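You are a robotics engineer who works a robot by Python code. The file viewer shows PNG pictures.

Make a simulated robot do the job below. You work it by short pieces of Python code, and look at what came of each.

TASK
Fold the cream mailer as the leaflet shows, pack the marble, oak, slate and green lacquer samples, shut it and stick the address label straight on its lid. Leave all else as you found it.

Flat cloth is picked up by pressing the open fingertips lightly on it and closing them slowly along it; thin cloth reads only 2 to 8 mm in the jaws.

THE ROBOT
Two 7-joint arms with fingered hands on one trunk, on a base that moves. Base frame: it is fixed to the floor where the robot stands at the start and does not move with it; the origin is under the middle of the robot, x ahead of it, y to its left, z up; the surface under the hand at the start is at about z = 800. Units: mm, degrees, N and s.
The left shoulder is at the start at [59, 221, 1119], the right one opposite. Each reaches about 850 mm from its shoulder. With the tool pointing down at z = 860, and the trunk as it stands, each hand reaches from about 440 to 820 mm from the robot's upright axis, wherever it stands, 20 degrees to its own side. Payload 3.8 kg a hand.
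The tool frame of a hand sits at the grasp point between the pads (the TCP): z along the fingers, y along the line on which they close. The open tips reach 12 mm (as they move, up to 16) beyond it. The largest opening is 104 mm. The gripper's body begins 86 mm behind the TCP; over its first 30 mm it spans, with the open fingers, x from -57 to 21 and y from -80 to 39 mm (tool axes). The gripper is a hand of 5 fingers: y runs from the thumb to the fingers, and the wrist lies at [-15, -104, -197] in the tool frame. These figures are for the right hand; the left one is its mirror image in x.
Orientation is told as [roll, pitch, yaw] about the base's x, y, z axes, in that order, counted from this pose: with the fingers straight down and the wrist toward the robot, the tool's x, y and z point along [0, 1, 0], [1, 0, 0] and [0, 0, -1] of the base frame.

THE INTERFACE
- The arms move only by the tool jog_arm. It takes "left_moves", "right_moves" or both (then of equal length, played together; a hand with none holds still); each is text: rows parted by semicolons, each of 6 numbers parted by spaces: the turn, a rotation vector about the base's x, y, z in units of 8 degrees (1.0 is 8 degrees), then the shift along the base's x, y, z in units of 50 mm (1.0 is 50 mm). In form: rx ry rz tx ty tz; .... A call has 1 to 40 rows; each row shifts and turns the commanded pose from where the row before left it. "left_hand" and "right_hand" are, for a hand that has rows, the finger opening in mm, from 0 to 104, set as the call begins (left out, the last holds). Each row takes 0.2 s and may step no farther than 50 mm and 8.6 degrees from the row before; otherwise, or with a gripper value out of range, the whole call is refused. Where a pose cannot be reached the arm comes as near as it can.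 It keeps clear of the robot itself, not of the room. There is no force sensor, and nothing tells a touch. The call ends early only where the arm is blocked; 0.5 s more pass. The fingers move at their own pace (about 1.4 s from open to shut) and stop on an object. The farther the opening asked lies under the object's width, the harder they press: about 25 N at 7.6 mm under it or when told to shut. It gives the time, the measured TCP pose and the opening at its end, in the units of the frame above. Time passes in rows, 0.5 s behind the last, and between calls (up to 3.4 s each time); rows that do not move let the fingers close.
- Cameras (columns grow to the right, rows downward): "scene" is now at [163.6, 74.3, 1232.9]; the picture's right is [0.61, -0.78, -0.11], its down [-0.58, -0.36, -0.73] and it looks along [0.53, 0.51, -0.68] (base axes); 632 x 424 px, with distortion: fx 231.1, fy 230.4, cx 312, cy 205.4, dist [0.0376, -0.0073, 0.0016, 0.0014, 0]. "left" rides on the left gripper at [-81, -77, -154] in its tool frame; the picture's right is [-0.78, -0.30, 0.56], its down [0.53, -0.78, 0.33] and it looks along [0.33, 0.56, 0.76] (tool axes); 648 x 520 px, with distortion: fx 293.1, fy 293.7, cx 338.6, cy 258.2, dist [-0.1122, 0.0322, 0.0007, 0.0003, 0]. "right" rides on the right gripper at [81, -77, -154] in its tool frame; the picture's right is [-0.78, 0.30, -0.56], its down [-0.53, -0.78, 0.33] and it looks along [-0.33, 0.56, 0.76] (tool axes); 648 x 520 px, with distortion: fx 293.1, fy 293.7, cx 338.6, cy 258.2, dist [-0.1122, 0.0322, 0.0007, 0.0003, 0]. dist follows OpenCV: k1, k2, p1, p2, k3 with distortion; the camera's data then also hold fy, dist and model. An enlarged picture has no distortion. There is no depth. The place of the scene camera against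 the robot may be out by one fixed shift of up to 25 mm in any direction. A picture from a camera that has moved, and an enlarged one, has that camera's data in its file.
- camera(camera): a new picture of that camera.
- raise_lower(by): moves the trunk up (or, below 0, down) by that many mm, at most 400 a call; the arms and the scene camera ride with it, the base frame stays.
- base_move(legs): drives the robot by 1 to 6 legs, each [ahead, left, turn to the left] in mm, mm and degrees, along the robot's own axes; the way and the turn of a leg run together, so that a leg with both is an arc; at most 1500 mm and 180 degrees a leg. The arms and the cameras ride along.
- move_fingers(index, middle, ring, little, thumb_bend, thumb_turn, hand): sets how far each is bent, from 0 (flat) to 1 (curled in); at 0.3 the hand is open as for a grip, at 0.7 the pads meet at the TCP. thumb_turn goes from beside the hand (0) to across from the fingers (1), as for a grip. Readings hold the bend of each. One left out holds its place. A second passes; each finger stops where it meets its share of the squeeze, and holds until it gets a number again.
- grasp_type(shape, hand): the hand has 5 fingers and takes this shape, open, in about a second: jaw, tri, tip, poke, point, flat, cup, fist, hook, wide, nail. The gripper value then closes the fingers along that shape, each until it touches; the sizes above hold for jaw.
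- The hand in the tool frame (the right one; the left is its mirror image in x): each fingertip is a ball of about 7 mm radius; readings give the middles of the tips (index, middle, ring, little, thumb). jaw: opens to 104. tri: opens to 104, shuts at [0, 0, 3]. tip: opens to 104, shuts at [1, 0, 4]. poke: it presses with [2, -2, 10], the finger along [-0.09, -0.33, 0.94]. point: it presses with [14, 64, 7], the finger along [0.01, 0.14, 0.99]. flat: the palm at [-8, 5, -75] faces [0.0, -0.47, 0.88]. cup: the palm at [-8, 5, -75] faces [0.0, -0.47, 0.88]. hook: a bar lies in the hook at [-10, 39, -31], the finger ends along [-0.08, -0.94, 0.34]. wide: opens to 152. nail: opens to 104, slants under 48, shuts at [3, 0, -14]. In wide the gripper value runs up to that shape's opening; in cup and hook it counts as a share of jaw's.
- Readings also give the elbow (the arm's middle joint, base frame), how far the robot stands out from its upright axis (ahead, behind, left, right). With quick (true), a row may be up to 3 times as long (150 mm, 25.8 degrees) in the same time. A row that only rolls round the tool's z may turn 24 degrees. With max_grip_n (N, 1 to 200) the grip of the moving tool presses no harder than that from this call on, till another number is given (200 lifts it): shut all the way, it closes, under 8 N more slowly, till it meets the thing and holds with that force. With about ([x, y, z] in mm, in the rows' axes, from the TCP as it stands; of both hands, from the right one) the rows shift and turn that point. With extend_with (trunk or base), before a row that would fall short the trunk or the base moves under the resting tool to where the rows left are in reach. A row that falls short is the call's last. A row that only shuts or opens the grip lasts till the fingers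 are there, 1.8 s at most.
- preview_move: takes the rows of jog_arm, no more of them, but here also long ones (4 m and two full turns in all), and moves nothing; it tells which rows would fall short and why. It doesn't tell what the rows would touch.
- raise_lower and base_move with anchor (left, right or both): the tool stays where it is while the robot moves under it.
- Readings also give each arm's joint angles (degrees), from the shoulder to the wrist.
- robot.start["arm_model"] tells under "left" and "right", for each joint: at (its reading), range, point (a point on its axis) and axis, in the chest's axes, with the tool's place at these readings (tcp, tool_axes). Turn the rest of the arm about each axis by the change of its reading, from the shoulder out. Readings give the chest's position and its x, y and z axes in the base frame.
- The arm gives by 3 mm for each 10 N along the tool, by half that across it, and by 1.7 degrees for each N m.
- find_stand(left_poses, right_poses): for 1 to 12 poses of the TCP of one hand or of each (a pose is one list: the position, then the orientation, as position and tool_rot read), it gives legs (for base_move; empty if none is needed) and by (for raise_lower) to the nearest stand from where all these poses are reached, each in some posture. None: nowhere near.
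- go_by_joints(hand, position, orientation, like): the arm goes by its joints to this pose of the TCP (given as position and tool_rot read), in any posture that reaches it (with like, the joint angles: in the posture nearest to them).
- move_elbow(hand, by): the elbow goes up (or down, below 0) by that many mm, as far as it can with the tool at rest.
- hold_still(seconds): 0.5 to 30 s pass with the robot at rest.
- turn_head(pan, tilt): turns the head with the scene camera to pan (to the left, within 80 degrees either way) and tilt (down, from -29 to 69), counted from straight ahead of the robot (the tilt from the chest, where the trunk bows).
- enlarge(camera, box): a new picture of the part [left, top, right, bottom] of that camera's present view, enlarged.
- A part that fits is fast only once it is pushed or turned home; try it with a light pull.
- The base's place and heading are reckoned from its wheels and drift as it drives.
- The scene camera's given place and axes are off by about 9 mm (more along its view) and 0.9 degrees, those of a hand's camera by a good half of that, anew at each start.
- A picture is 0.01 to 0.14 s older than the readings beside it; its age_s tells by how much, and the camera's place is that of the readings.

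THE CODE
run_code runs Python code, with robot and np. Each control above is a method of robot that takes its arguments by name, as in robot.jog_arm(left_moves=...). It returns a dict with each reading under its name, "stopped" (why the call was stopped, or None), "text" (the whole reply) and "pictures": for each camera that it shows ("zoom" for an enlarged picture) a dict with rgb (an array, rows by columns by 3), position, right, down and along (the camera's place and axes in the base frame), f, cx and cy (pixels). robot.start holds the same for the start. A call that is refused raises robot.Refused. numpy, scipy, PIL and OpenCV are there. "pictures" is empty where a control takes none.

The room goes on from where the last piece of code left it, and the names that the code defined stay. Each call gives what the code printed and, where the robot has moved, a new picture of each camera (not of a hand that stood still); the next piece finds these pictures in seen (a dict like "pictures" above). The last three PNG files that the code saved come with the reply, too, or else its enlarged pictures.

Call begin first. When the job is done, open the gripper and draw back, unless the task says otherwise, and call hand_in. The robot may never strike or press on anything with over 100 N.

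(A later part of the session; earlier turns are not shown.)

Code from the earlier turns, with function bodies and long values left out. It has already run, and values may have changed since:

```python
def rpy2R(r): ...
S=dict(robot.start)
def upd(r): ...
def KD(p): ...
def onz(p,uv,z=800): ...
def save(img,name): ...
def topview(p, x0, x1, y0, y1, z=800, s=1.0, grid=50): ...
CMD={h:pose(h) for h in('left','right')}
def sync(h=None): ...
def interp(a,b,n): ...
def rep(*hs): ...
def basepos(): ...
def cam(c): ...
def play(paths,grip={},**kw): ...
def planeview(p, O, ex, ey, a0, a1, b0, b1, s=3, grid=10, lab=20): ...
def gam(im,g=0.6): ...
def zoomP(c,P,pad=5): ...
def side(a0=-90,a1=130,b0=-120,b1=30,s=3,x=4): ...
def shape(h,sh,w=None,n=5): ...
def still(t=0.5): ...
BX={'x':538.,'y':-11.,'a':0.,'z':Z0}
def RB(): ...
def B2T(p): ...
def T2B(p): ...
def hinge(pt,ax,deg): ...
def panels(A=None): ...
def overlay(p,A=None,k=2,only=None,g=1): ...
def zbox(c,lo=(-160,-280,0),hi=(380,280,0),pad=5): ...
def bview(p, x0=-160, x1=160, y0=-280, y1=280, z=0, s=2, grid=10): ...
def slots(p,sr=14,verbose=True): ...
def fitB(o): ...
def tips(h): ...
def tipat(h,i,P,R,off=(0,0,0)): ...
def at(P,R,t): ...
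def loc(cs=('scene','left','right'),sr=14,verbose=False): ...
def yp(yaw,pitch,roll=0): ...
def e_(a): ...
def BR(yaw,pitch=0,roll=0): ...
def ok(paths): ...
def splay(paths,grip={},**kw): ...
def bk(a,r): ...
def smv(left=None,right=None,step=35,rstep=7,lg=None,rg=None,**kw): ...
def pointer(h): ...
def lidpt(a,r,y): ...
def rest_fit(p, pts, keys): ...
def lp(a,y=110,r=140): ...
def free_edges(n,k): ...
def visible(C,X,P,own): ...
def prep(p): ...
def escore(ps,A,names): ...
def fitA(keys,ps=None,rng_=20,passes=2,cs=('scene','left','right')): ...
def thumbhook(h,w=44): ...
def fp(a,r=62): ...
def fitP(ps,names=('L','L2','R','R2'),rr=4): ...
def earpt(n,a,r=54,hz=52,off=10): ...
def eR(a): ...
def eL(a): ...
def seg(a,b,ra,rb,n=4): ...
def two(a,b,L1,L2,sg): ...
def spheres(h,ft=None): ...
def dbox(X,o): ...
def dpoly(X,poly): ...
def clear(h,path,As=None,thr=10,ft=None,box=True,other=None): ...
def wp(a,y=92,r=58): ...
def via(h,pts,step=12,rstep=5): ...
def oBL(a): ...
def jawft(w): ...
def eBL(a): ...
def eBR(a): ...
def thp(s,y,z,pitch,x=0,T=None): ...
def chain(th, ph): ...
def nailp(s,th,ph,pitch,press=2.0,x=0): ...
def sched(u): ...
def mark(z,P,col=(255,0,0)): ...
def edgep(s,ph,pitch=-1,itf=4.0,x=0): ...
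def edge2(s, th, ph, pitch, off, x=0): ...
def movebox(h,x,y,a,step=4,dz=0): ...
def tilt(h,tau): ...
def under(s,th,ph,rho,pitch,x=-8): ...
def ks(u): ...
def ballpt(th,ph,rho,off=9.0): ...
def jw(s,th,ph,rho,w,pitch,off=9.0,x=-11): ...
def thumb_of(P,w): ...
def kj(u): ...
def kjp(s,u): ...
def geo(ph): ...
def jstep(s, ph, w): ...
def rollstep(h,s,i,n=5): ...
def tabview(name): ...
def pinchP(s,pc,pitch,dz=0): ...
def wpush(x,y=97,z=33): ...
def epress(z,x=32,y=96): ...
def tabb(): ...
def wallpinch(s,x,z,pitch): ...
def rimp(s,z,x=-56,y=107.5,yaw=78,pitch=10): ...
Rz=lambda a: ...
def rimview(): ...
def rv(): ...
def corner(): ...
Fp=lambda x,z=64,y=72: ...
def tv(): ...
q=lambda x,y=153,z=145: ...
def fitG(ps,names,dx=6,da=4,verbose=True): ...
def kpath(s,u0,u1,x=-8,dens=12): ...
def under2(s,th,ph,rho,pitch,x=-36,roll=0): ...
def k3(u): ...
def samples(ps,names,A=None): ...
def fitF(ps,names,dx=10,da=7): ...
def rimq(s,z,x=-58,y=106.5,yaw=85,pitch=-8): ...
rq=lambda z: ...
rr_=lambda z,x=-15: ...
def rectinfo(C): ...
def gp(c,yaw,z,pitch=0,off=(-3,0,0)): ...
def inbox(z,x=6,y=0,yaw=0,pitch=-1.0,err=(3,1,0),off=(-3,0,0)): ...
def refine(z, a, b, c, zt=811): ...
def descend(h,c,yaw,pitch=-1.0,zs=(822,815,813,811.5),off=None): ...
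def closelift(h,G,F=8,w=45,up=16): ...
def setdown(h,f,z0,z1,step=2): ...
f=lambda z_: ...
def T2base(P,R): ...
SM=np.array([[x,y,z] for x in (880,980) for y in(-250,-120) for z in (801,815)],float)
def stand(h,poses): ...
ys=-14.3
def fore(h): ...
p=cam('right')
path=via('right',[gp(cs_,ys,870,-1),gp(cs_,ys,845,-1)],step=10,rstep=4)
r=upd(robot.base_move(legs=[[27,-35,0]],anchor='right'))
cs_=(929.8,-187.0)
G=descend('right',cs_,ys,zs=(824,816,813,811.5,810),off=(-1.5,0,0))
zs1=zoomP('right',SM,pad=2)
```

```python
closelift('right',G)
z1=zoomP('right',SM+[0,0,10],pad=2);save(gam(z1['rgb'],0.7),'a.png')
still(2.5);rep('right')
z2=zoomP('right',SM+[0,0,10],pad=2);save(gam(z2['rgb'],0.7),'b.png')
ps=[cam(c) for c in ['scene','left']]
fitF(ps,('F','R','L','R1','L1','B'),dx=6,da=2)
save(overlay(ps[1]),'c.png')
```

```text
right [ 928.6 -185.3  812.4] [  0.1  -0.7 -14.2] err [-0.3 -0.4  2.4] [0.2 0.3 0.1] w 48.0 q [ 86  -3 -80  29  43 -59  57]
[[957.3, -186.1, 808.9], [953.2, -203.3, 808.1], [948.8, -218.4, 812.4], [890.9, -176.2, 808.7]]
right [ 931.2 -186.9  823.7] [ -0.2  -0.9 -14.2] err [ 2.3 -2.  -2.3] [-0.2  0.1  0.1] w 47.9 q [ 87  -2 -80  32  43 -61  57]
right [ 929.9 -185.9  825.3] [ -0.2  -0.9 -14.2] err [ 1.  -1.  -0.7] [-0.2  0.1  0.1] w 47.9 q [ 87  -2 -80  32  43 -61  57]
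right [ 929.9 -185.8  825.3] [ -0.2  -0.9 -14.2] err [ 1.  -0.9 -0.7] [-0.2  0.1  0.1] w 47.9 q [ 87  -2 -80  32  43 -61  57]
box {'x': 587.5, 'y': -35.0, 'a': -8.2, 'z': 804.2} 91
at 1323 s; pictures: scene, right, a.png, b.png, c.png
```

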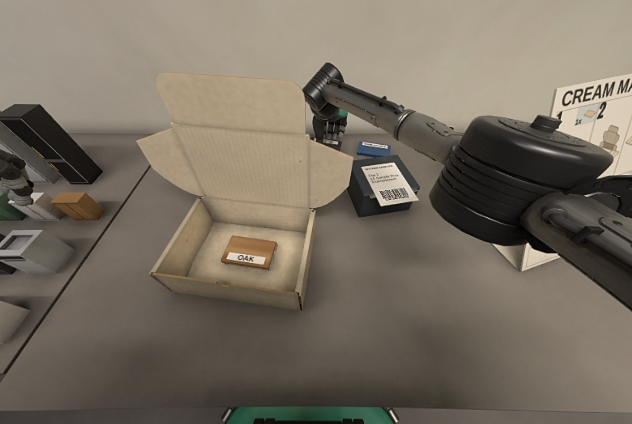

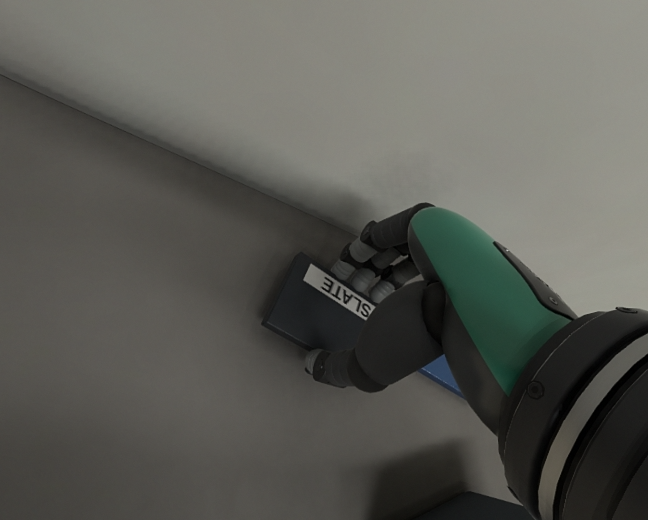

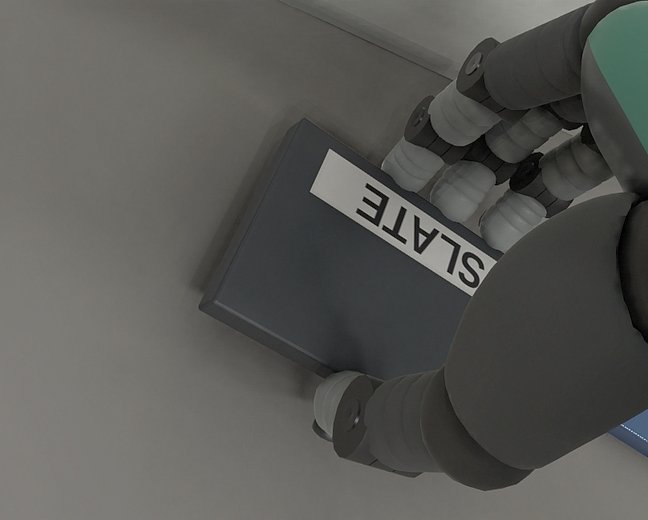

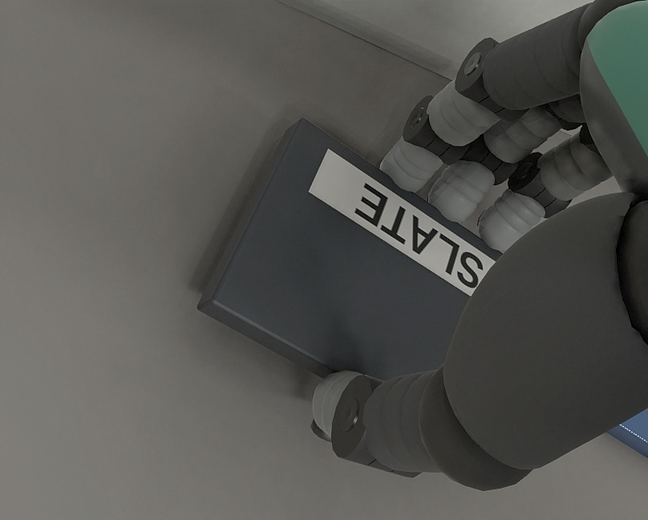

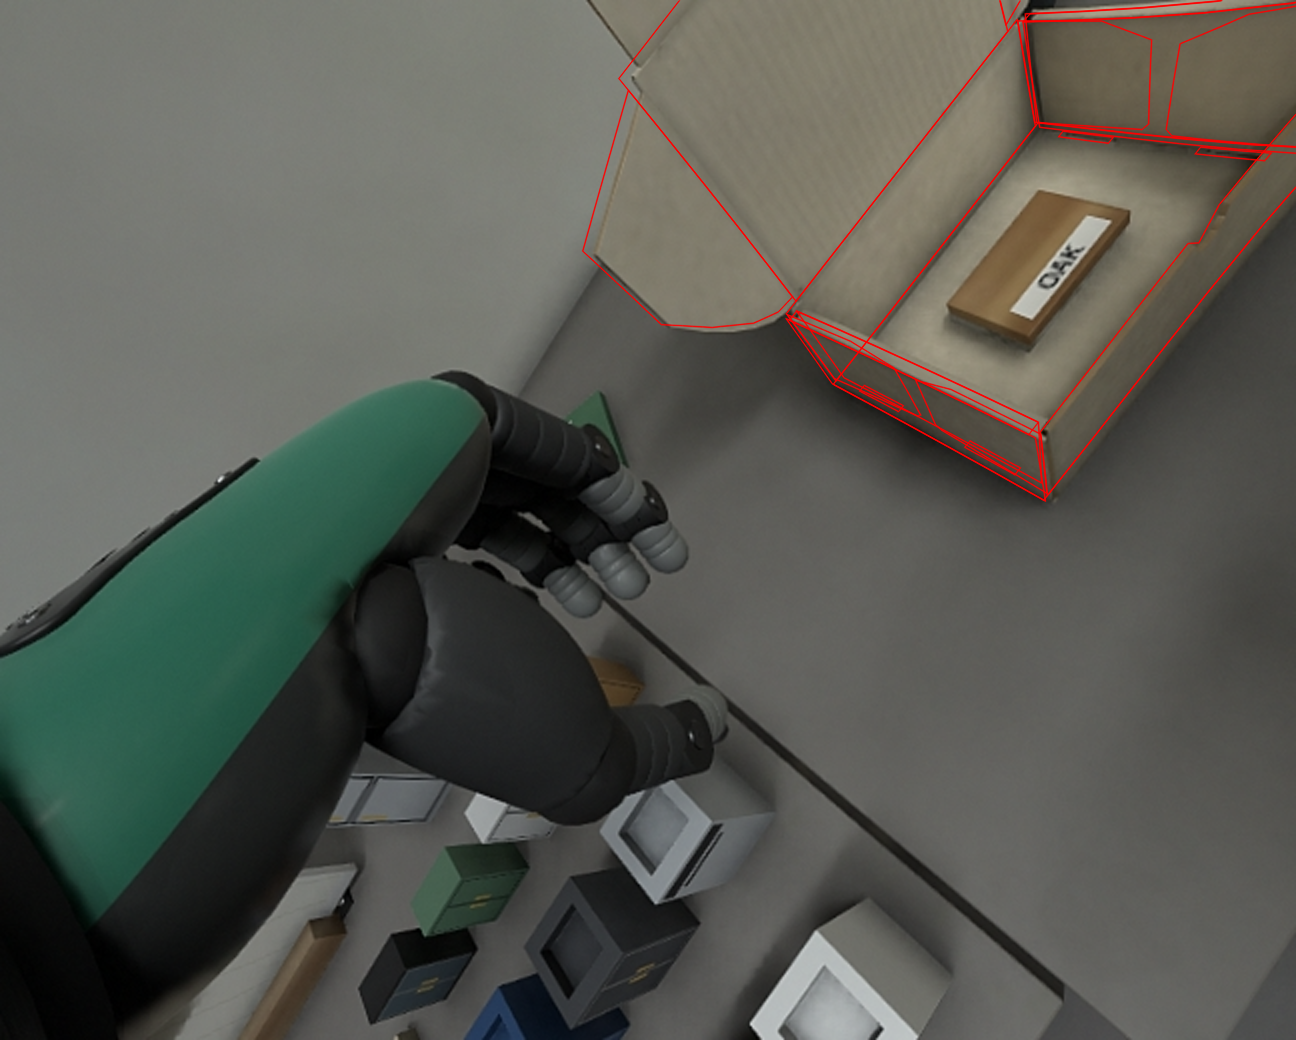

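```python
BX.update(x=585,y=-35,a=-7.8)
path=via('right',[gp((920,-205),ys,880,-1),gp((895,-250),-8,925,-1),gp((810,-335),0,928,-1),gp((690,-345),0,928,-1)],step=8,rstep=3)
clear('right',path,thr=25)
splay({'right':path});fore('right')
r=upd(robot.base_move(legs=[[-90,60,0]]));print(r['stopped']);sync();print(basepos());rep()
ps=[cam(c) for c in ['scene','left','right']]
fitF(ps,('F','R','L','R1','L1','B'),dx=6,da=2)
save(overlay(ps[2]),'c.png')
```

```text
clear right {'index/table': (21, 0), 'middle/table': (21, 0), 'thumb/table': (21, 0), 'index/wall': (24, 0), 'ring/table': (24, 0)}
right [ 691.9 -344.   927.2] [-0.2 -0.8 -0.1] err [ 1.9 -2.  -0.8] [-0.2  0.2 -0.1] w 47.5 q [ 83  66 -72 126  54 -77  61]
elbow [ 391. -621. 1088.] wrist [ 585. -358. 1123.] {'lid': 244, 'tuck': 234, 'DL': 435, 'DR': 202}
None
[100.6 -84.7  -0.5]
left [463.7 284.3 989.8] [  0.    0.3 -30. ] err [0. 0. 0.] [0. 0. 0.] w 37.2 q [ 61 125 -50 131 125 -47 -25]
right [ 602.8 -282.8  926.5] [-0.2 -0.8 -0. ] err [0. 0. 0.] [0. 0. 0.] w 47.5 q [ 83  66 -72 126  54 -77  61]
box {'x': 586.5, 'y': -37.0, 'a': -9.1, 'z': 804.2} 107
at 1336 s; pictures: scene, right, left, c.png
```

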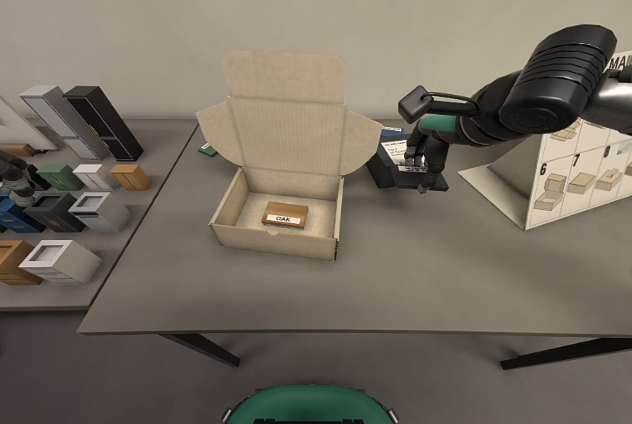

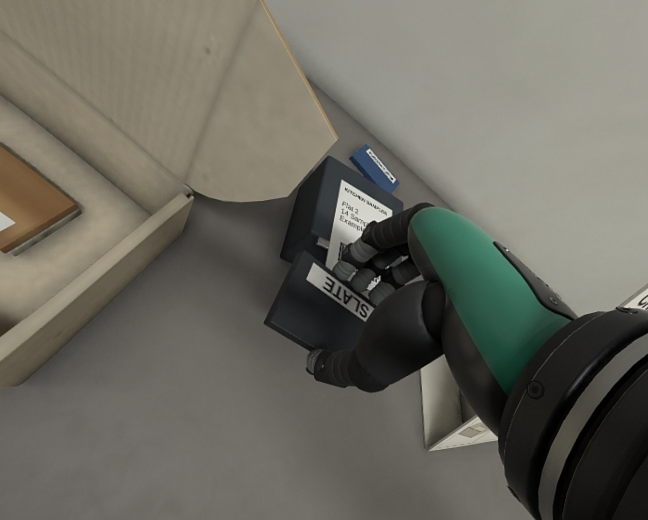

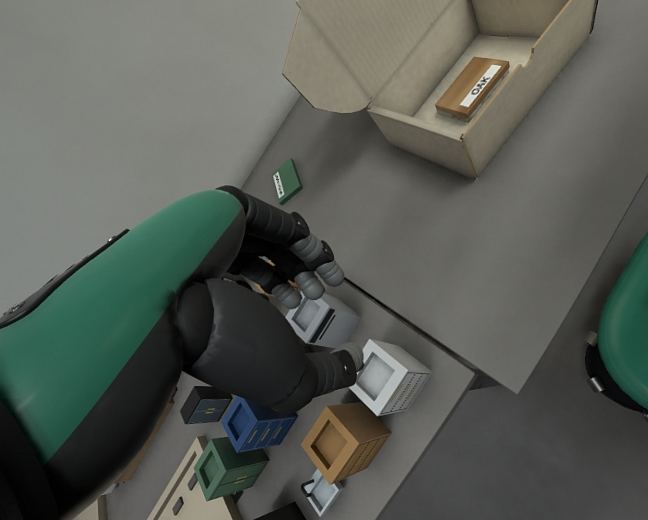

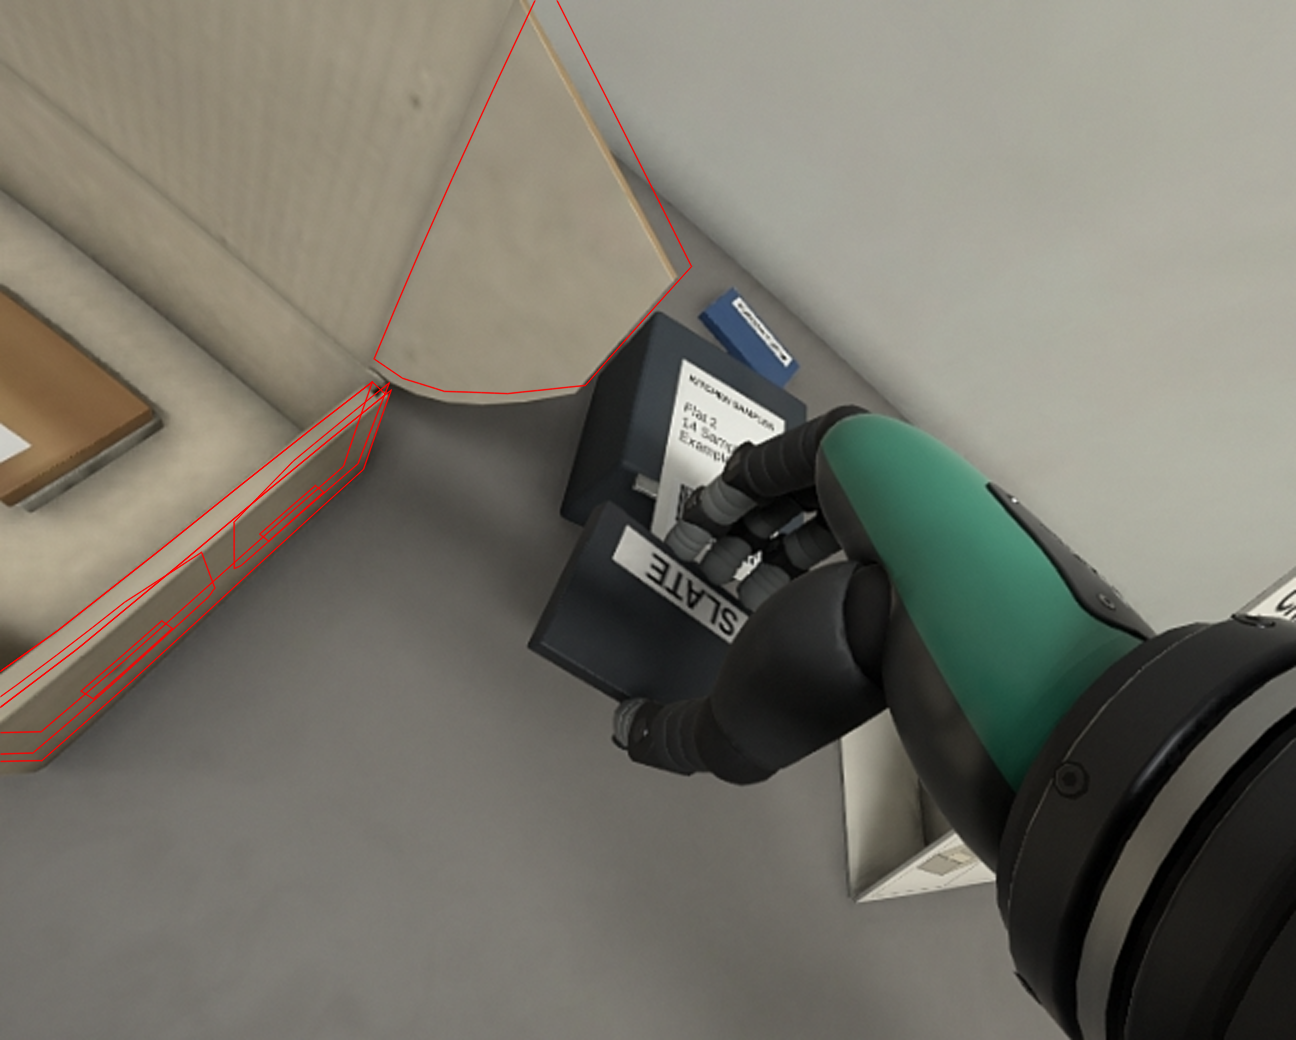

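```python
BX.update(x=585,y=-37,a=-8.3)
fitA(['lid','DL','DR'],ps,rng_=6)
f=lambda z_: inbox(z_,x=8,y=1,err=(1,0,0),off=(-1.5,0,0))
path=via('right',[gp((565,-245),BX['a'],912,-1),f(104),f(50)],step=8,rstep=3)
clear('right',path,thr=18)
splay({'right':path});still(0.5)
print(T2B(tips('right')).round(1))
z=zoomP('left',B2T([[x,y,z] for x in(-50,60) for y in(-60,60) for z in (0,60)]),pad=5);save(gam(z['rgb'],0.7),'a.png')
```

```text
{'lid': -0.2, 'DL': 9.0, 'DR': 3.0}
clear right {'index/DR': (14, 12), 'middle/DR': (15, 13), 'ring/DR': (16, 16), 'index/lid': (17, 41), 'thumb/R1': (18, 20), 'thumb/R2': (18, 20), 'middle/lid': (18, 41), 'ring/lid': (18, 41)}
right [590.2 -33.9 856.1] [-0.1 -1.1 -8.4] err [-2.1  1.8  1.9] [-0.1 -0.1 -0.1] w 46.8 q [ 82  16 -84 105  35 -97  91]
[[ 34.    9.7  48.5]
 [ 30.9  -7.   50.1]
 [ 29.9 -23.8  53.1]
 [ 30.5 -38.7  64.2]
 [-31.7   3.4  48.3]]
at 1346 s; pictures: scene, right, a.png
```

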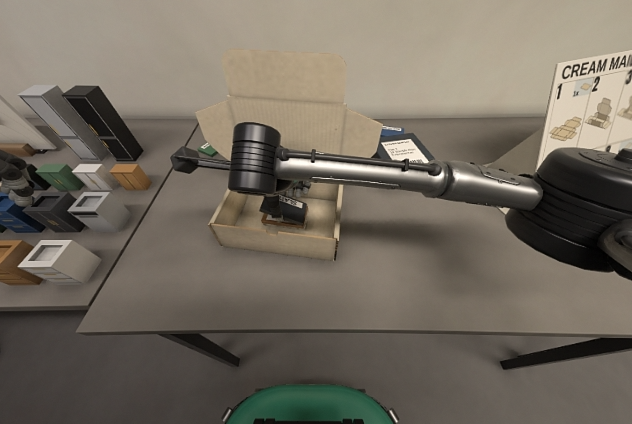

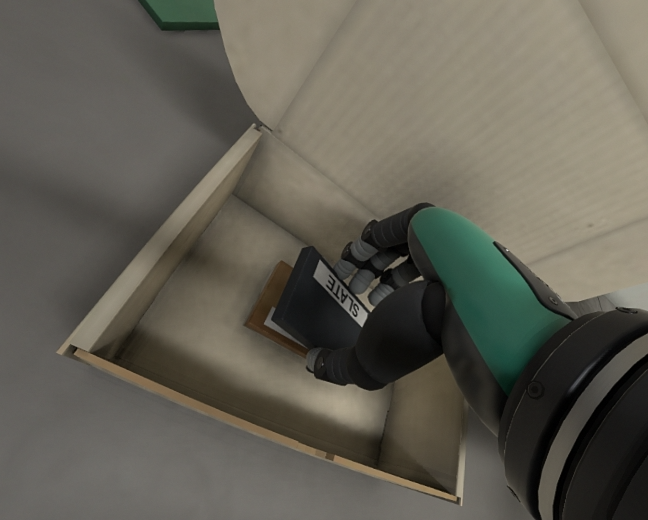

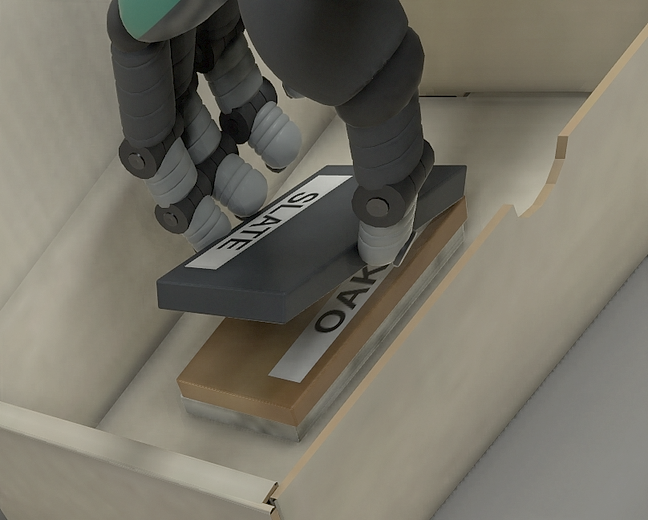

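```python
f=lambda z_: inbox(z_,x=12,y=1,err=(1,0,0),off=(-1.5,0,0))
splay({'right':interp(CMD['right'],f(33),7)});still(0.5)
z=zoomP('left',B2T([[x,y,z] for x in(-50,60) for y in(-60,60) for z in (0,60)]),pad=5);save(gam(z['rgb'],0.7),'a.png')
play({'right':[CMD['right']]*3},{'right':68});still(0.5)
splay({'right':via('right',[f(50),inbox(108,x=0),(np.array([520,-260,950.]),rpy2R([0,0,10]))],step=14)});still(0.5)
z=zoomP('left',B2T([[x,y,z] for x in(-50,60) for y in(-60,60) for z in (0,60)]),pad=5);save(gam(z['rgb'],0.7),'b.png')
GM=np.array([[x,y,z] for x in (810,920) for y in(130,250) for z in (801,815)],float)
zg=zoomP('left',GM,pad=3);save(gam(topview(zg,790,950,100,290,z=811,s=3.5,grid=20),0.7),'c.png')
```

```text
right [595.9 -33.9 842.7] [ 0.1 -1.5 -8.4] err [-0.4  2.3  5.5] [ 0.  -0.5 -0.1] w 43.4 q [ 81  16 -86 103  34 -95  92]
right [ 518.6 -259.5  951.6] [ 0.  -0.3  9.8] err [-1.4  0.5  1.6] [ 0.1 -0.3 -0.2] w 70.1 q [ 81  74 -65 142  61 -78  58]
at 1355 s; pictures: scene, right, a.png, b.png, c.png
```

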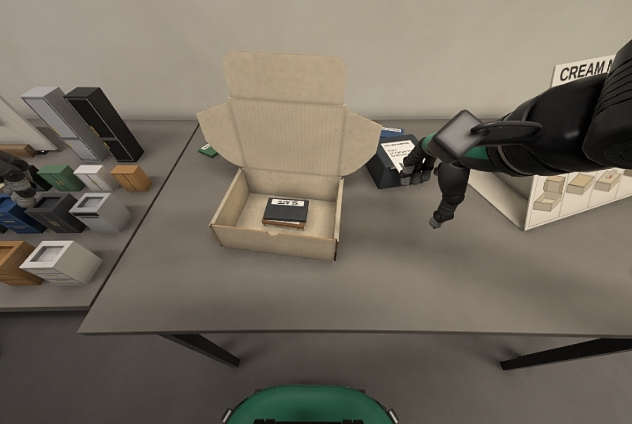

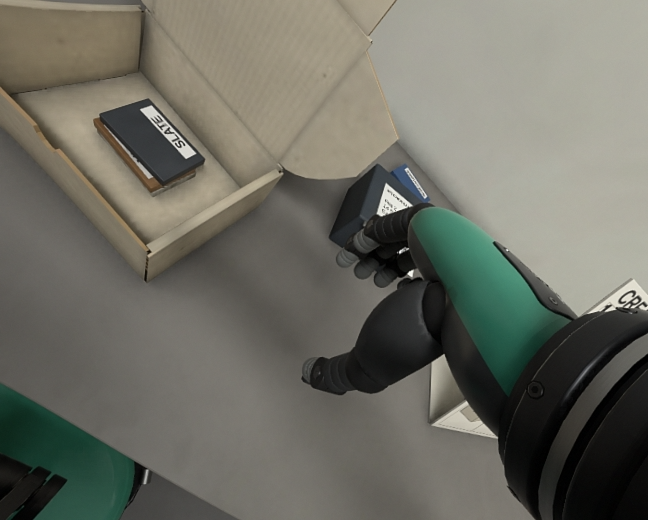

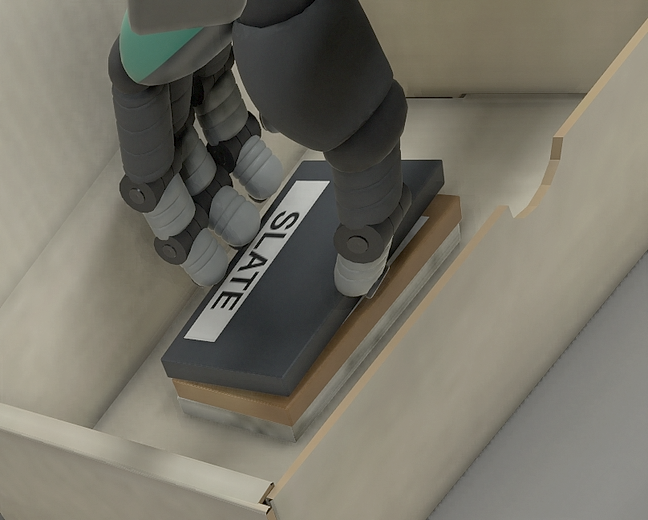

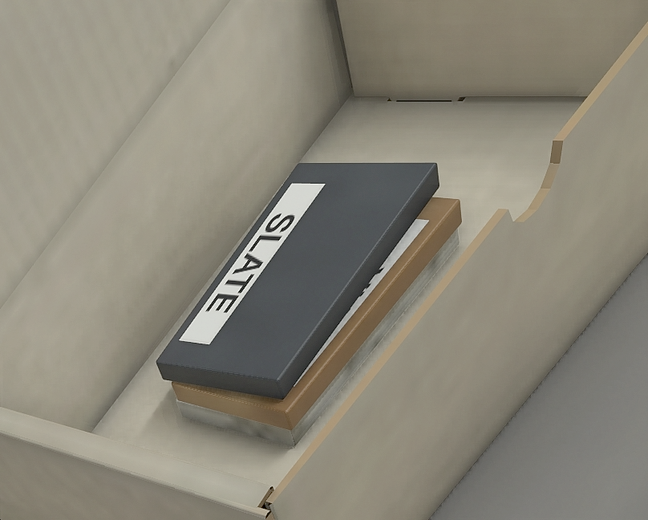

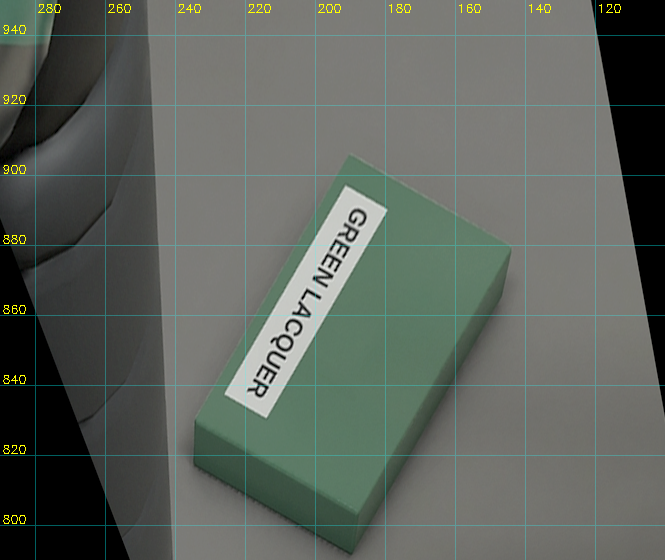

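```python
r=upd(robot.base_move(legs=[[35,30,0]]));print(r['stopped']);sync();print(basepos());rep()
cg=(854.5,189);yg=-30
gl=lambda c,yaw,z,pitch=-1: gp(c,yaw,z,pitch,(2,0,0))
path=via('left',[gl((700,250),-30,930),gl((840,235),-30,890),gl(cg,yg,850)],step=15,rstep=5)
clear('left',path+[gl(cg,yg,812)],thr=35)
ok({'left':path+[gl(cg,yg,810)]})
splay({'left':path[:16]},{'left':104},max_grip_n=200);fore('left')
splay({'left':path[16:]});fore('left');still(0.5)
zg=zoomP('left',GM,pad=3);save(gam(topview(zg,780,930,110,270,z=811,s=4,grid=20),0.7),'a.png');save(gam(zg['rgb'],0.7),'b.png')
print(tips('left').round(1),S['left_fingertips'])
```

```text
None
[131.8 -49.3  -0.1]
left [496.4 311.3 992.1] [  0.3   0.3 -30.1] err [0. 0. 0.] [0. 0. 0.] w 37.2 q [ 61 125 -50 131 125 -46 -25]
right [ 551.5 -231.1  954. ] [ 0.2 -0.4  9.8] err [0. 0. 0.] [0. 0. 0.] w 70.1 q [ 81  74 -65 142  61 -78  58]
clear left {'middle/table': (0, 30), 'thumb/table': (0, 30), 'index/table': (1, 30), 'ring/table': (4, 30), 'little/table': (15, 30)}
left [715.9 248.2 924.9] [ -0.1  -0.9 -30.1] err [ 2.9  1.4 -1.1] [-0.   0.1 -0.1] w 99.8 q [ 56  60 -33  96  76 -70  -8]
elbow [ 328.  412. 1030.] wrist [ 631.  315. 1120.] {'lid': 285, 'tuck': 277, 'DL': 237, 'DR': 474}
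left [856.  190.2 848.1] [ -0.1  -0.9 -30.1] err [ 2.5  3.  -1.9] [-0.   0.1 -0.1] w 99.8 q [ 73  28 -42  49  64 -62 -24]
elbow [ 445.  285. 1021.] wrist [ 771.  257. 1043.] {'lid': 212, 'tuck': 216, 'DL': 151, 'DR': 414}
[[904.4 156.5 846.2]
 [913.1 171.1 846.4]
 [921.9 183.7 848.5]
 [927.1 200.7 868.2]
 [805.  221.5 846.7]] [[-6.0, 58.6, 3.4], [10.9, 58.8, 3.2], [26.3, 60.1, 1.1], [43.5, 56.4, -18.7], [0.1, -60.0, 0.9]]
at 1364 s; pictures: scene, right, left, a.png, b.png
```

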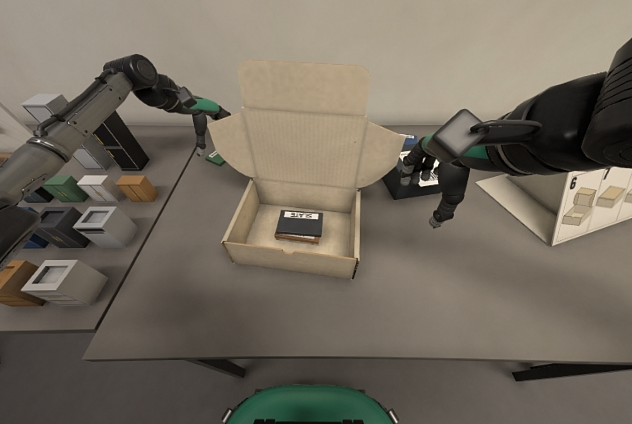

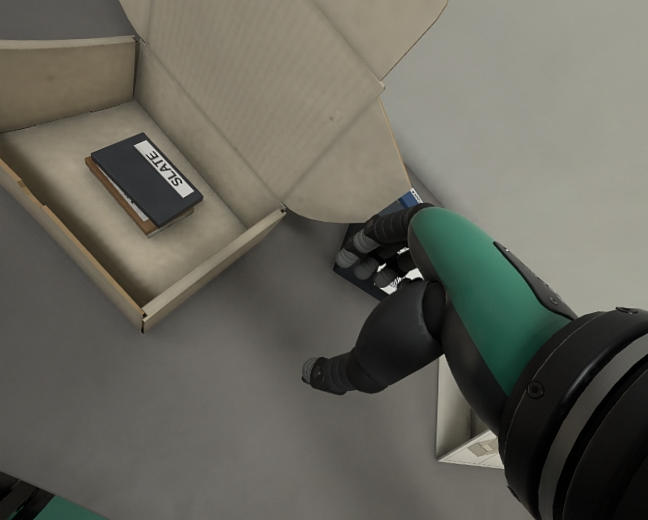

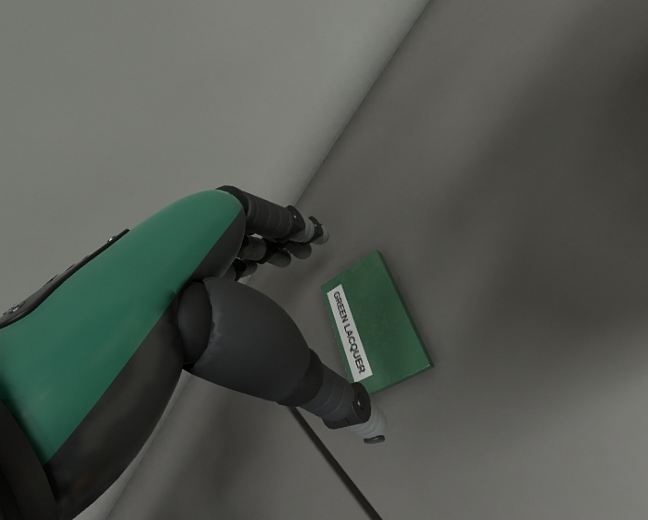

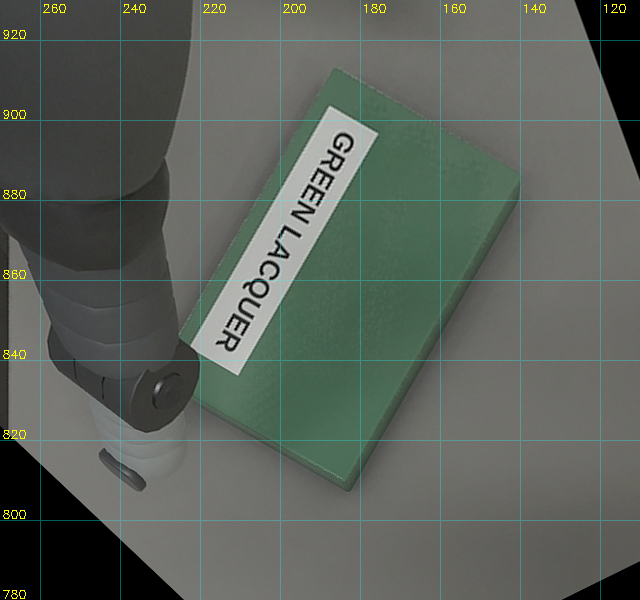

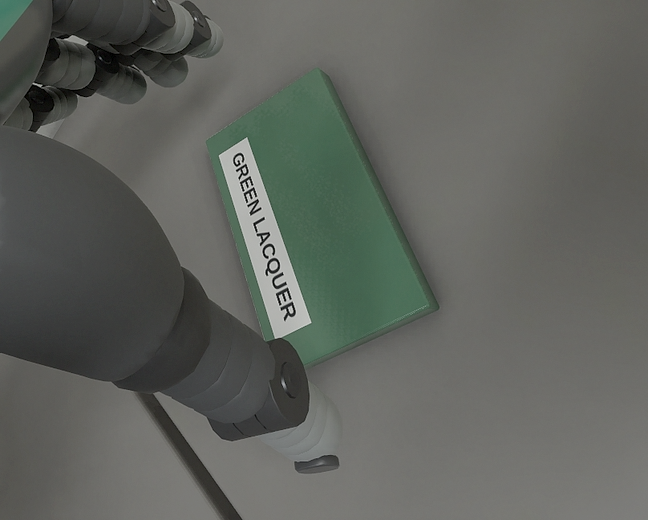

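```python
cg=(861.5,184.8);yg=-29.6
G=descend('left',cg,yg,pitch=-1.5,zs=(832,826),off=(2.5,-0.7,0))
zg=zoomP('left',GM,pad=3);save(gam(zg['rgb'],0.7),'a.png')
t=tips('left');u_=np.array([np.cos(np.radians(yg)),np.sin(np.radians(yg))]);print(((t[:,:2]-cg)@u_).round(1),((t[:,:2]-cg)@[-u_[1],u_[0]]).round(1))
G=descend('left',cg,yg,pitch=-1.5,zs=(818,815,813,811.5,810),off=(2.5,-0.7,0))
zg=zoomP('left',GM,pad=3);save(gam(zg['rgb'],0.7),'b.png')
t=tips('left');print(((t[:,:2]-cg)@u_).round(1),((t[:,:2]-cg)@[-u_[1],u_[0]]).round(1))
```

```text
left [861.3 180.7 830. ] [ -0.3  -1.5 -29.6] err [ 3.7  2.4 -2. ] [-0.3  0.1 -0. ] w 99.8 q [ 72  26 -42  47  64 -60 -24]
[828.2 828.3 830.3 827.5]
left [860.6 182.4 824. ] [ -0.3  -1.6 -29.6] err [ 3.4  2.5 -2. ] [-0.3  0.1 -0. ] w 99.8 q [ 71  26 -42  47  64 -59 -25]
[822.3 822.4 824.4 821.4]
[ 59.1  59.2  60.5  56.2 -59.6] [-8.6  8.3 23.7 41.  -2.5]
left [861.8 181.3 816.8] [ -0.3  -1.6 -29.6] err [ 4.3  1.5 -1.2] [-0.3  0.1 -0. ] w 99.8 q [ 71  25 -42  45  64 -58 -26]
[815.1 815.2 817.2 814.2]
left [859.1 183.9 815.2] [ -0.3  -1.6 -29.6] err [2.5 3.1 0.2] [-0.3  0.1 -0. ] w 99.8 q [ 71  26 -42  46  64 -58 -26]
[813.5 813.6 815.6 812.6]
left [859.4 183.4 813.2] [ -0.3  -1.6 -29.7] err [2.8 2.6 0.2] [-0.3  0.1 -0.1] w 99.8 q [ 70  26 -42  46  64 -58 -26]
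[811.5 811.6 813.6 810.6]
left [860.9 183.9 811. ] [ -0.2  -1.6 -29.6] err [ 4.2  3.  -0.5] [-0.2  0.  -0. ] w 99.8 q [ 70  25 -42  45  64 -58 -26]
[809.3 809.4 811.5 808.4]
left [861.  183.8 810.5] [ -0.2  -1.6 -29.6] err [4.4 3.  0.5] [-0.2  0.  -0. ] w 99.8 q [ 70  25 -42  45  64 -58 -26]
[808.8 808.9 811.  807.9]
[ 58.8  59.   60.2  56.  -59.9] [-7.1  9.8 25.2 42.5 -1. ]
at 1372 s; pictures: scene, left, a.png, b.png
```

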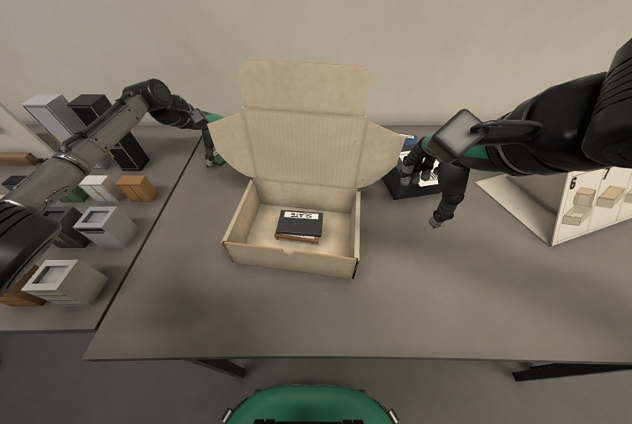

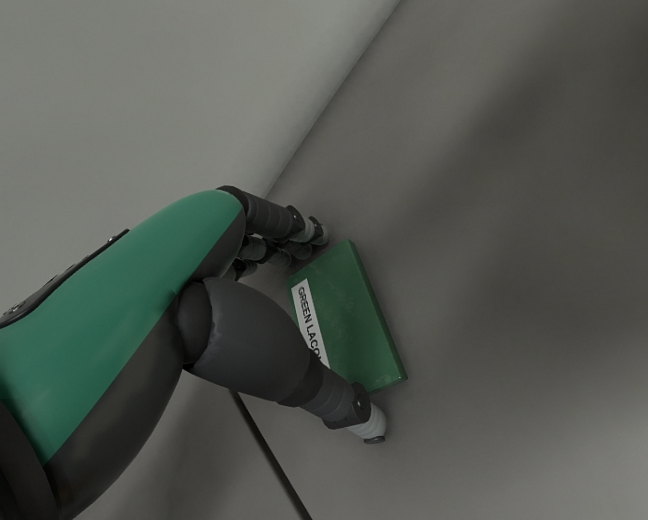

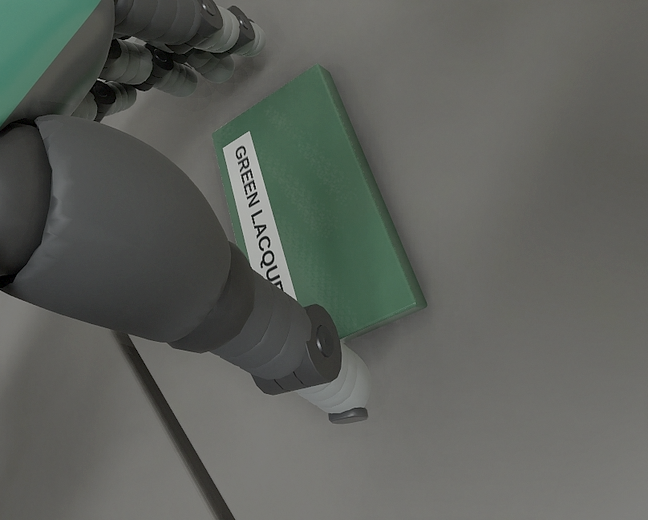

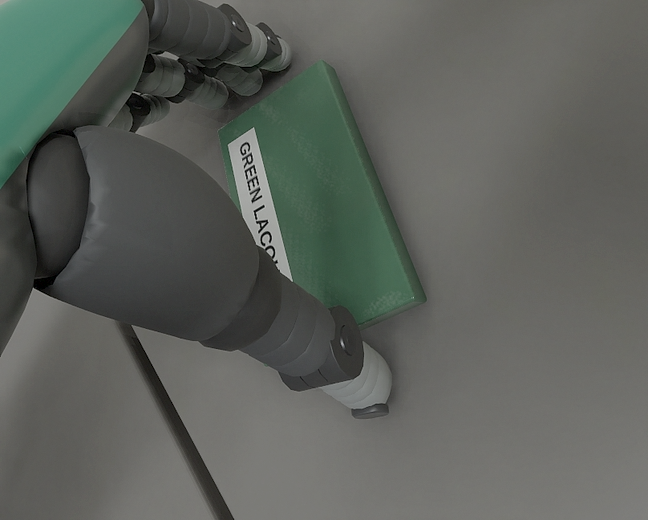

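```python
G=(G[0]+[0,0,-0.5],rpy2R([0,-1.1,yg]))
closelift('left',G,F=8,w=80)
z1=zoomP('left',GM,pad=3);save(gam(z1['rgb'],0.7),'a.png')
still(2.5);rep('left')
z2=zoomP('left',GM,pad=3);save(gam(z2['rgb'],0.7),'b.png')
z=zoomP('scene',GM,pad=6);save(gam(z['rgb'],0.7),'c.png');print(tips('left').round(1))
```

```text
left [861.  183.4 811.2] [ -0.5  -1.2 -29.5] err [4.4 2.6 1.7] [-0.5  0.2  0.1] w 91.0 q [ 71  25 -42  44  64 -58 -27]
[[900.4, 153.2, 808.5], [910.5, 168.7, 808.6], [916.8, 183.5, 812.3], [815.1, 209.3, 806.0]]
left [859.6 182.7 824.5] [ -0.5  -1.2 -29.5] err [ 3.   1.9 -1. ] [-0.5  0.2  0.1] w 91.3 q [ 72  26 -42  46  64 -60 -25]
left [859.7 183.1 824.7] [ -0.5  -1.2 -29.5] err [ 3.   2.3 -0.8] [-0.5  0.2  0.1] w 91.3 q [ 72  26 -42  46  64 -60 -25]
left [859.6 183.  824.6] [ -0.6  -1.2 -29.5] err [ 3.   2.2 -0.9] [-0.6  0.2  0.1] w 91.2 q [ 72  26 -42  46  64 -60 -25]
[[898.9 153.5 821.9]
 [907.6 168.1 821.1]
 [916.2 182.9 825. ]
 [920.3 198.  839.1]
 [814.  209.5 819.6]]
at 1379 s; pictures: scene, left, a.png, b.png, c.png
```

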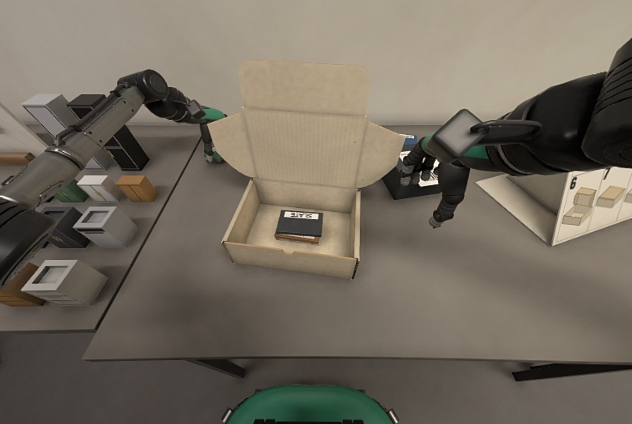

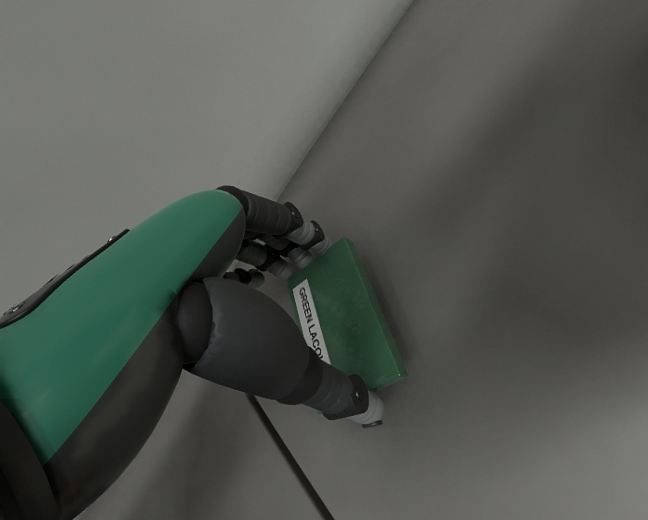

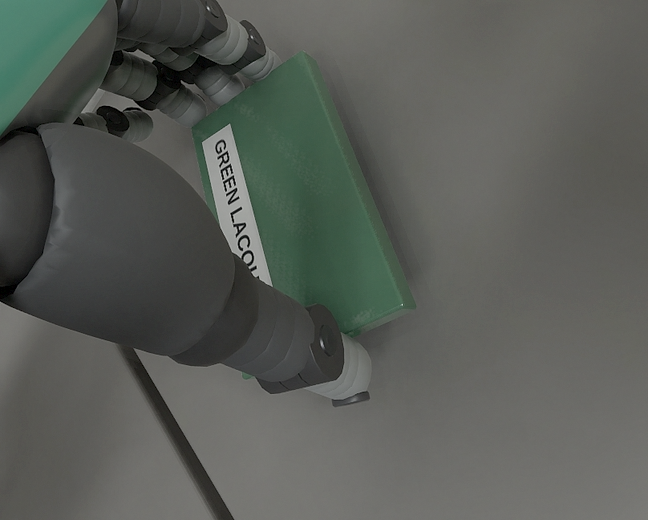

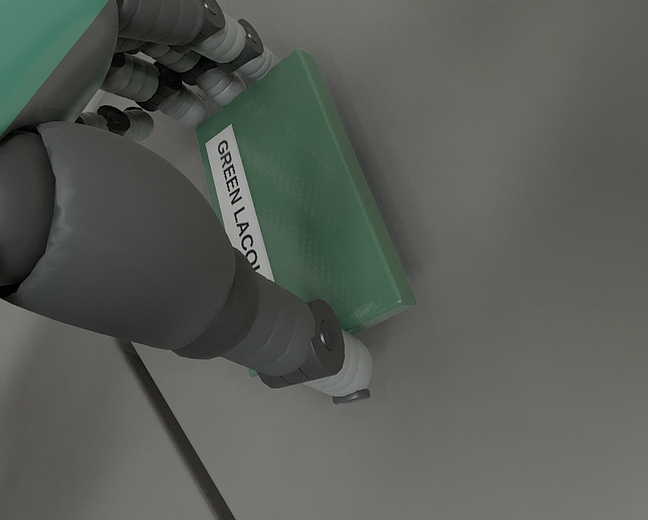

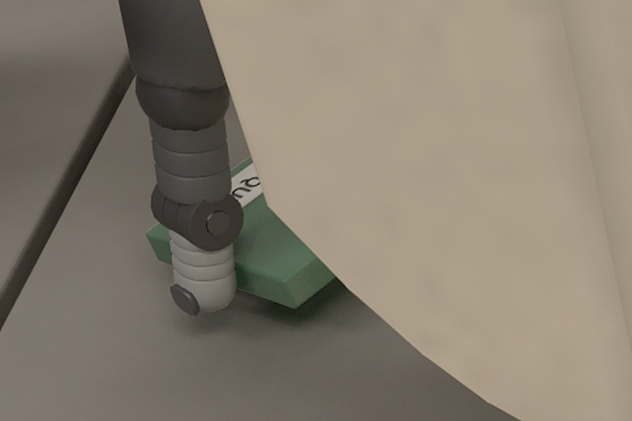

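```python
ps=[cam(c) for c in ['scene','right']];fitF(ps,('F','R','L','R1','L1','B'),dx=6,da=2);BX['x']-=1.5
fl=lambda z_,x=7,y=0: inbox(z_,x=x,y=y,yaw=-90,err=(2,2,0),off=(2,0,0))
yb=BX['a']-90
path=via('left',[gl((770,212),-30,830),gl((640,195),-50,830),gl((590,185),yb,830),gl((585,180),yb,912),fl(108,0),fl(62)],step=8,rstep=3)
print(len(path));clear('left',path+[fl(45)],thr=18)
ok({'left':path[:40]})
play({'left':path});still(0.5);rep('left');fore('left')
print(T2B(tips('left')).round(1))
z=zoomP('right',B2T([[x,y,z] for x in(-50,60) for y in(-70,70) for z in (0,70)]),pad=5);save(gam(z['rgb'],0.7),'a.png')
```

```text
box {'x': 586.5, 'y': -36.5, 'a': -8.3, 'z': 804.2} 104
91
clear left {'thumb/table': (12, 0), 'middle/table': (14, 0), 'index/table': (15, 1)}
left [590.8 -34.5 865.3] [ -0.4  -1.2 -98. ] err [ 2.9  4.7 -0.9] [-0.1  0.4  0.3] w 91.6 q [ 60  32 -51 101  86 -81 -44]
elbow [409. 302. 970.] wrist [ 622.   70. 1060.] {'lid': 73, 'tuck': 69, 'DL': 75, 'DR': 224}
[[ -0.6 -47.1  57.1]
 [ 16.4 -46.3  57.7]
 [ 32.1 -44.6  61.9]
 [ 48.6 -42.4  75.8]
 [  6.2  55.9  56.2]]
at 1399 s; pictures: scene, left, a.png
```

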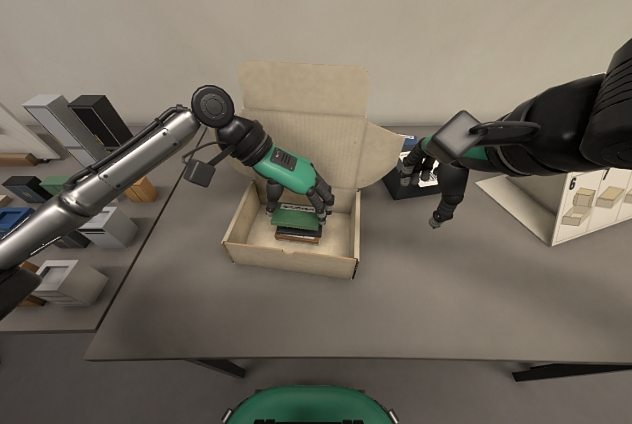

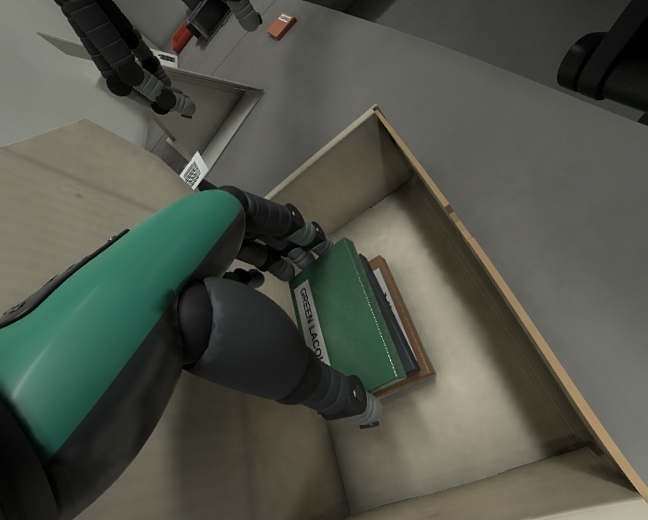

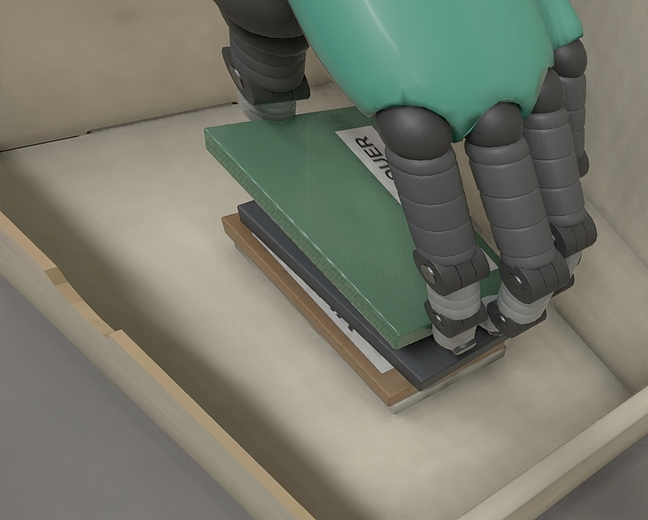

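```python
zz=setdown('left',lambda z_: fl(z_,10,-4),50,42)
play({'left':[CMD['left']]*3},{'left':104});still(0.5)
splay({'left':via('left',[fl(60,8,-4),fl(112,-2,0),(np.array([520,200,960.]),rpy2R([0,0,-70]))],step=12)},max_grip_n=200);still(0.5)
ps=[cam(c) for c in ['scene','left','right']]
z=zbox('scene',(-80,-120,0),(80,120,80));save(z['rgb'],'a.png')
zr=zoomP('right',B2T([[-76,110,0],[76,110,0],[76,90,0],[-76,90,0],[-76,110,30],[76,110,30]]),pad=3)
save(gam(zr['rgb'],0.7),'b.png')
zl=zoomP('left',B2T([[-76,-110,0],[76,-110,0],[76,-90,0],[-76,-90,0],[-76,-110,30],[76,-110,30]]),pad=3)
save(gam(zl['rgb'],0.7),'c.png')
```

```text
50.0 -0.8 [ 8.7 -1.3 49.2] 91.8
48.0 -1.8 [ 8.5 -1.8 46.2] 91.8
46.0 -1.2 [ 7.6 -2.2 44.8] 91.8
44.0 -0.9 [ 9.2 -1.7 43.1] 91.8
42.0 0.4 [ 9.3 -2.  42.4] 91.8
left [523.1 205.2 959.5] [ -0.2  -0.5 -70.1] err [ 3.1  5.2 -0.5] [-0.5  0.  -0.1] w 97.1 q [ 35  98 -22 125 124 -60 -45]
at 1417 s; pictures: scene, left, a.png, b.png, c.png
```

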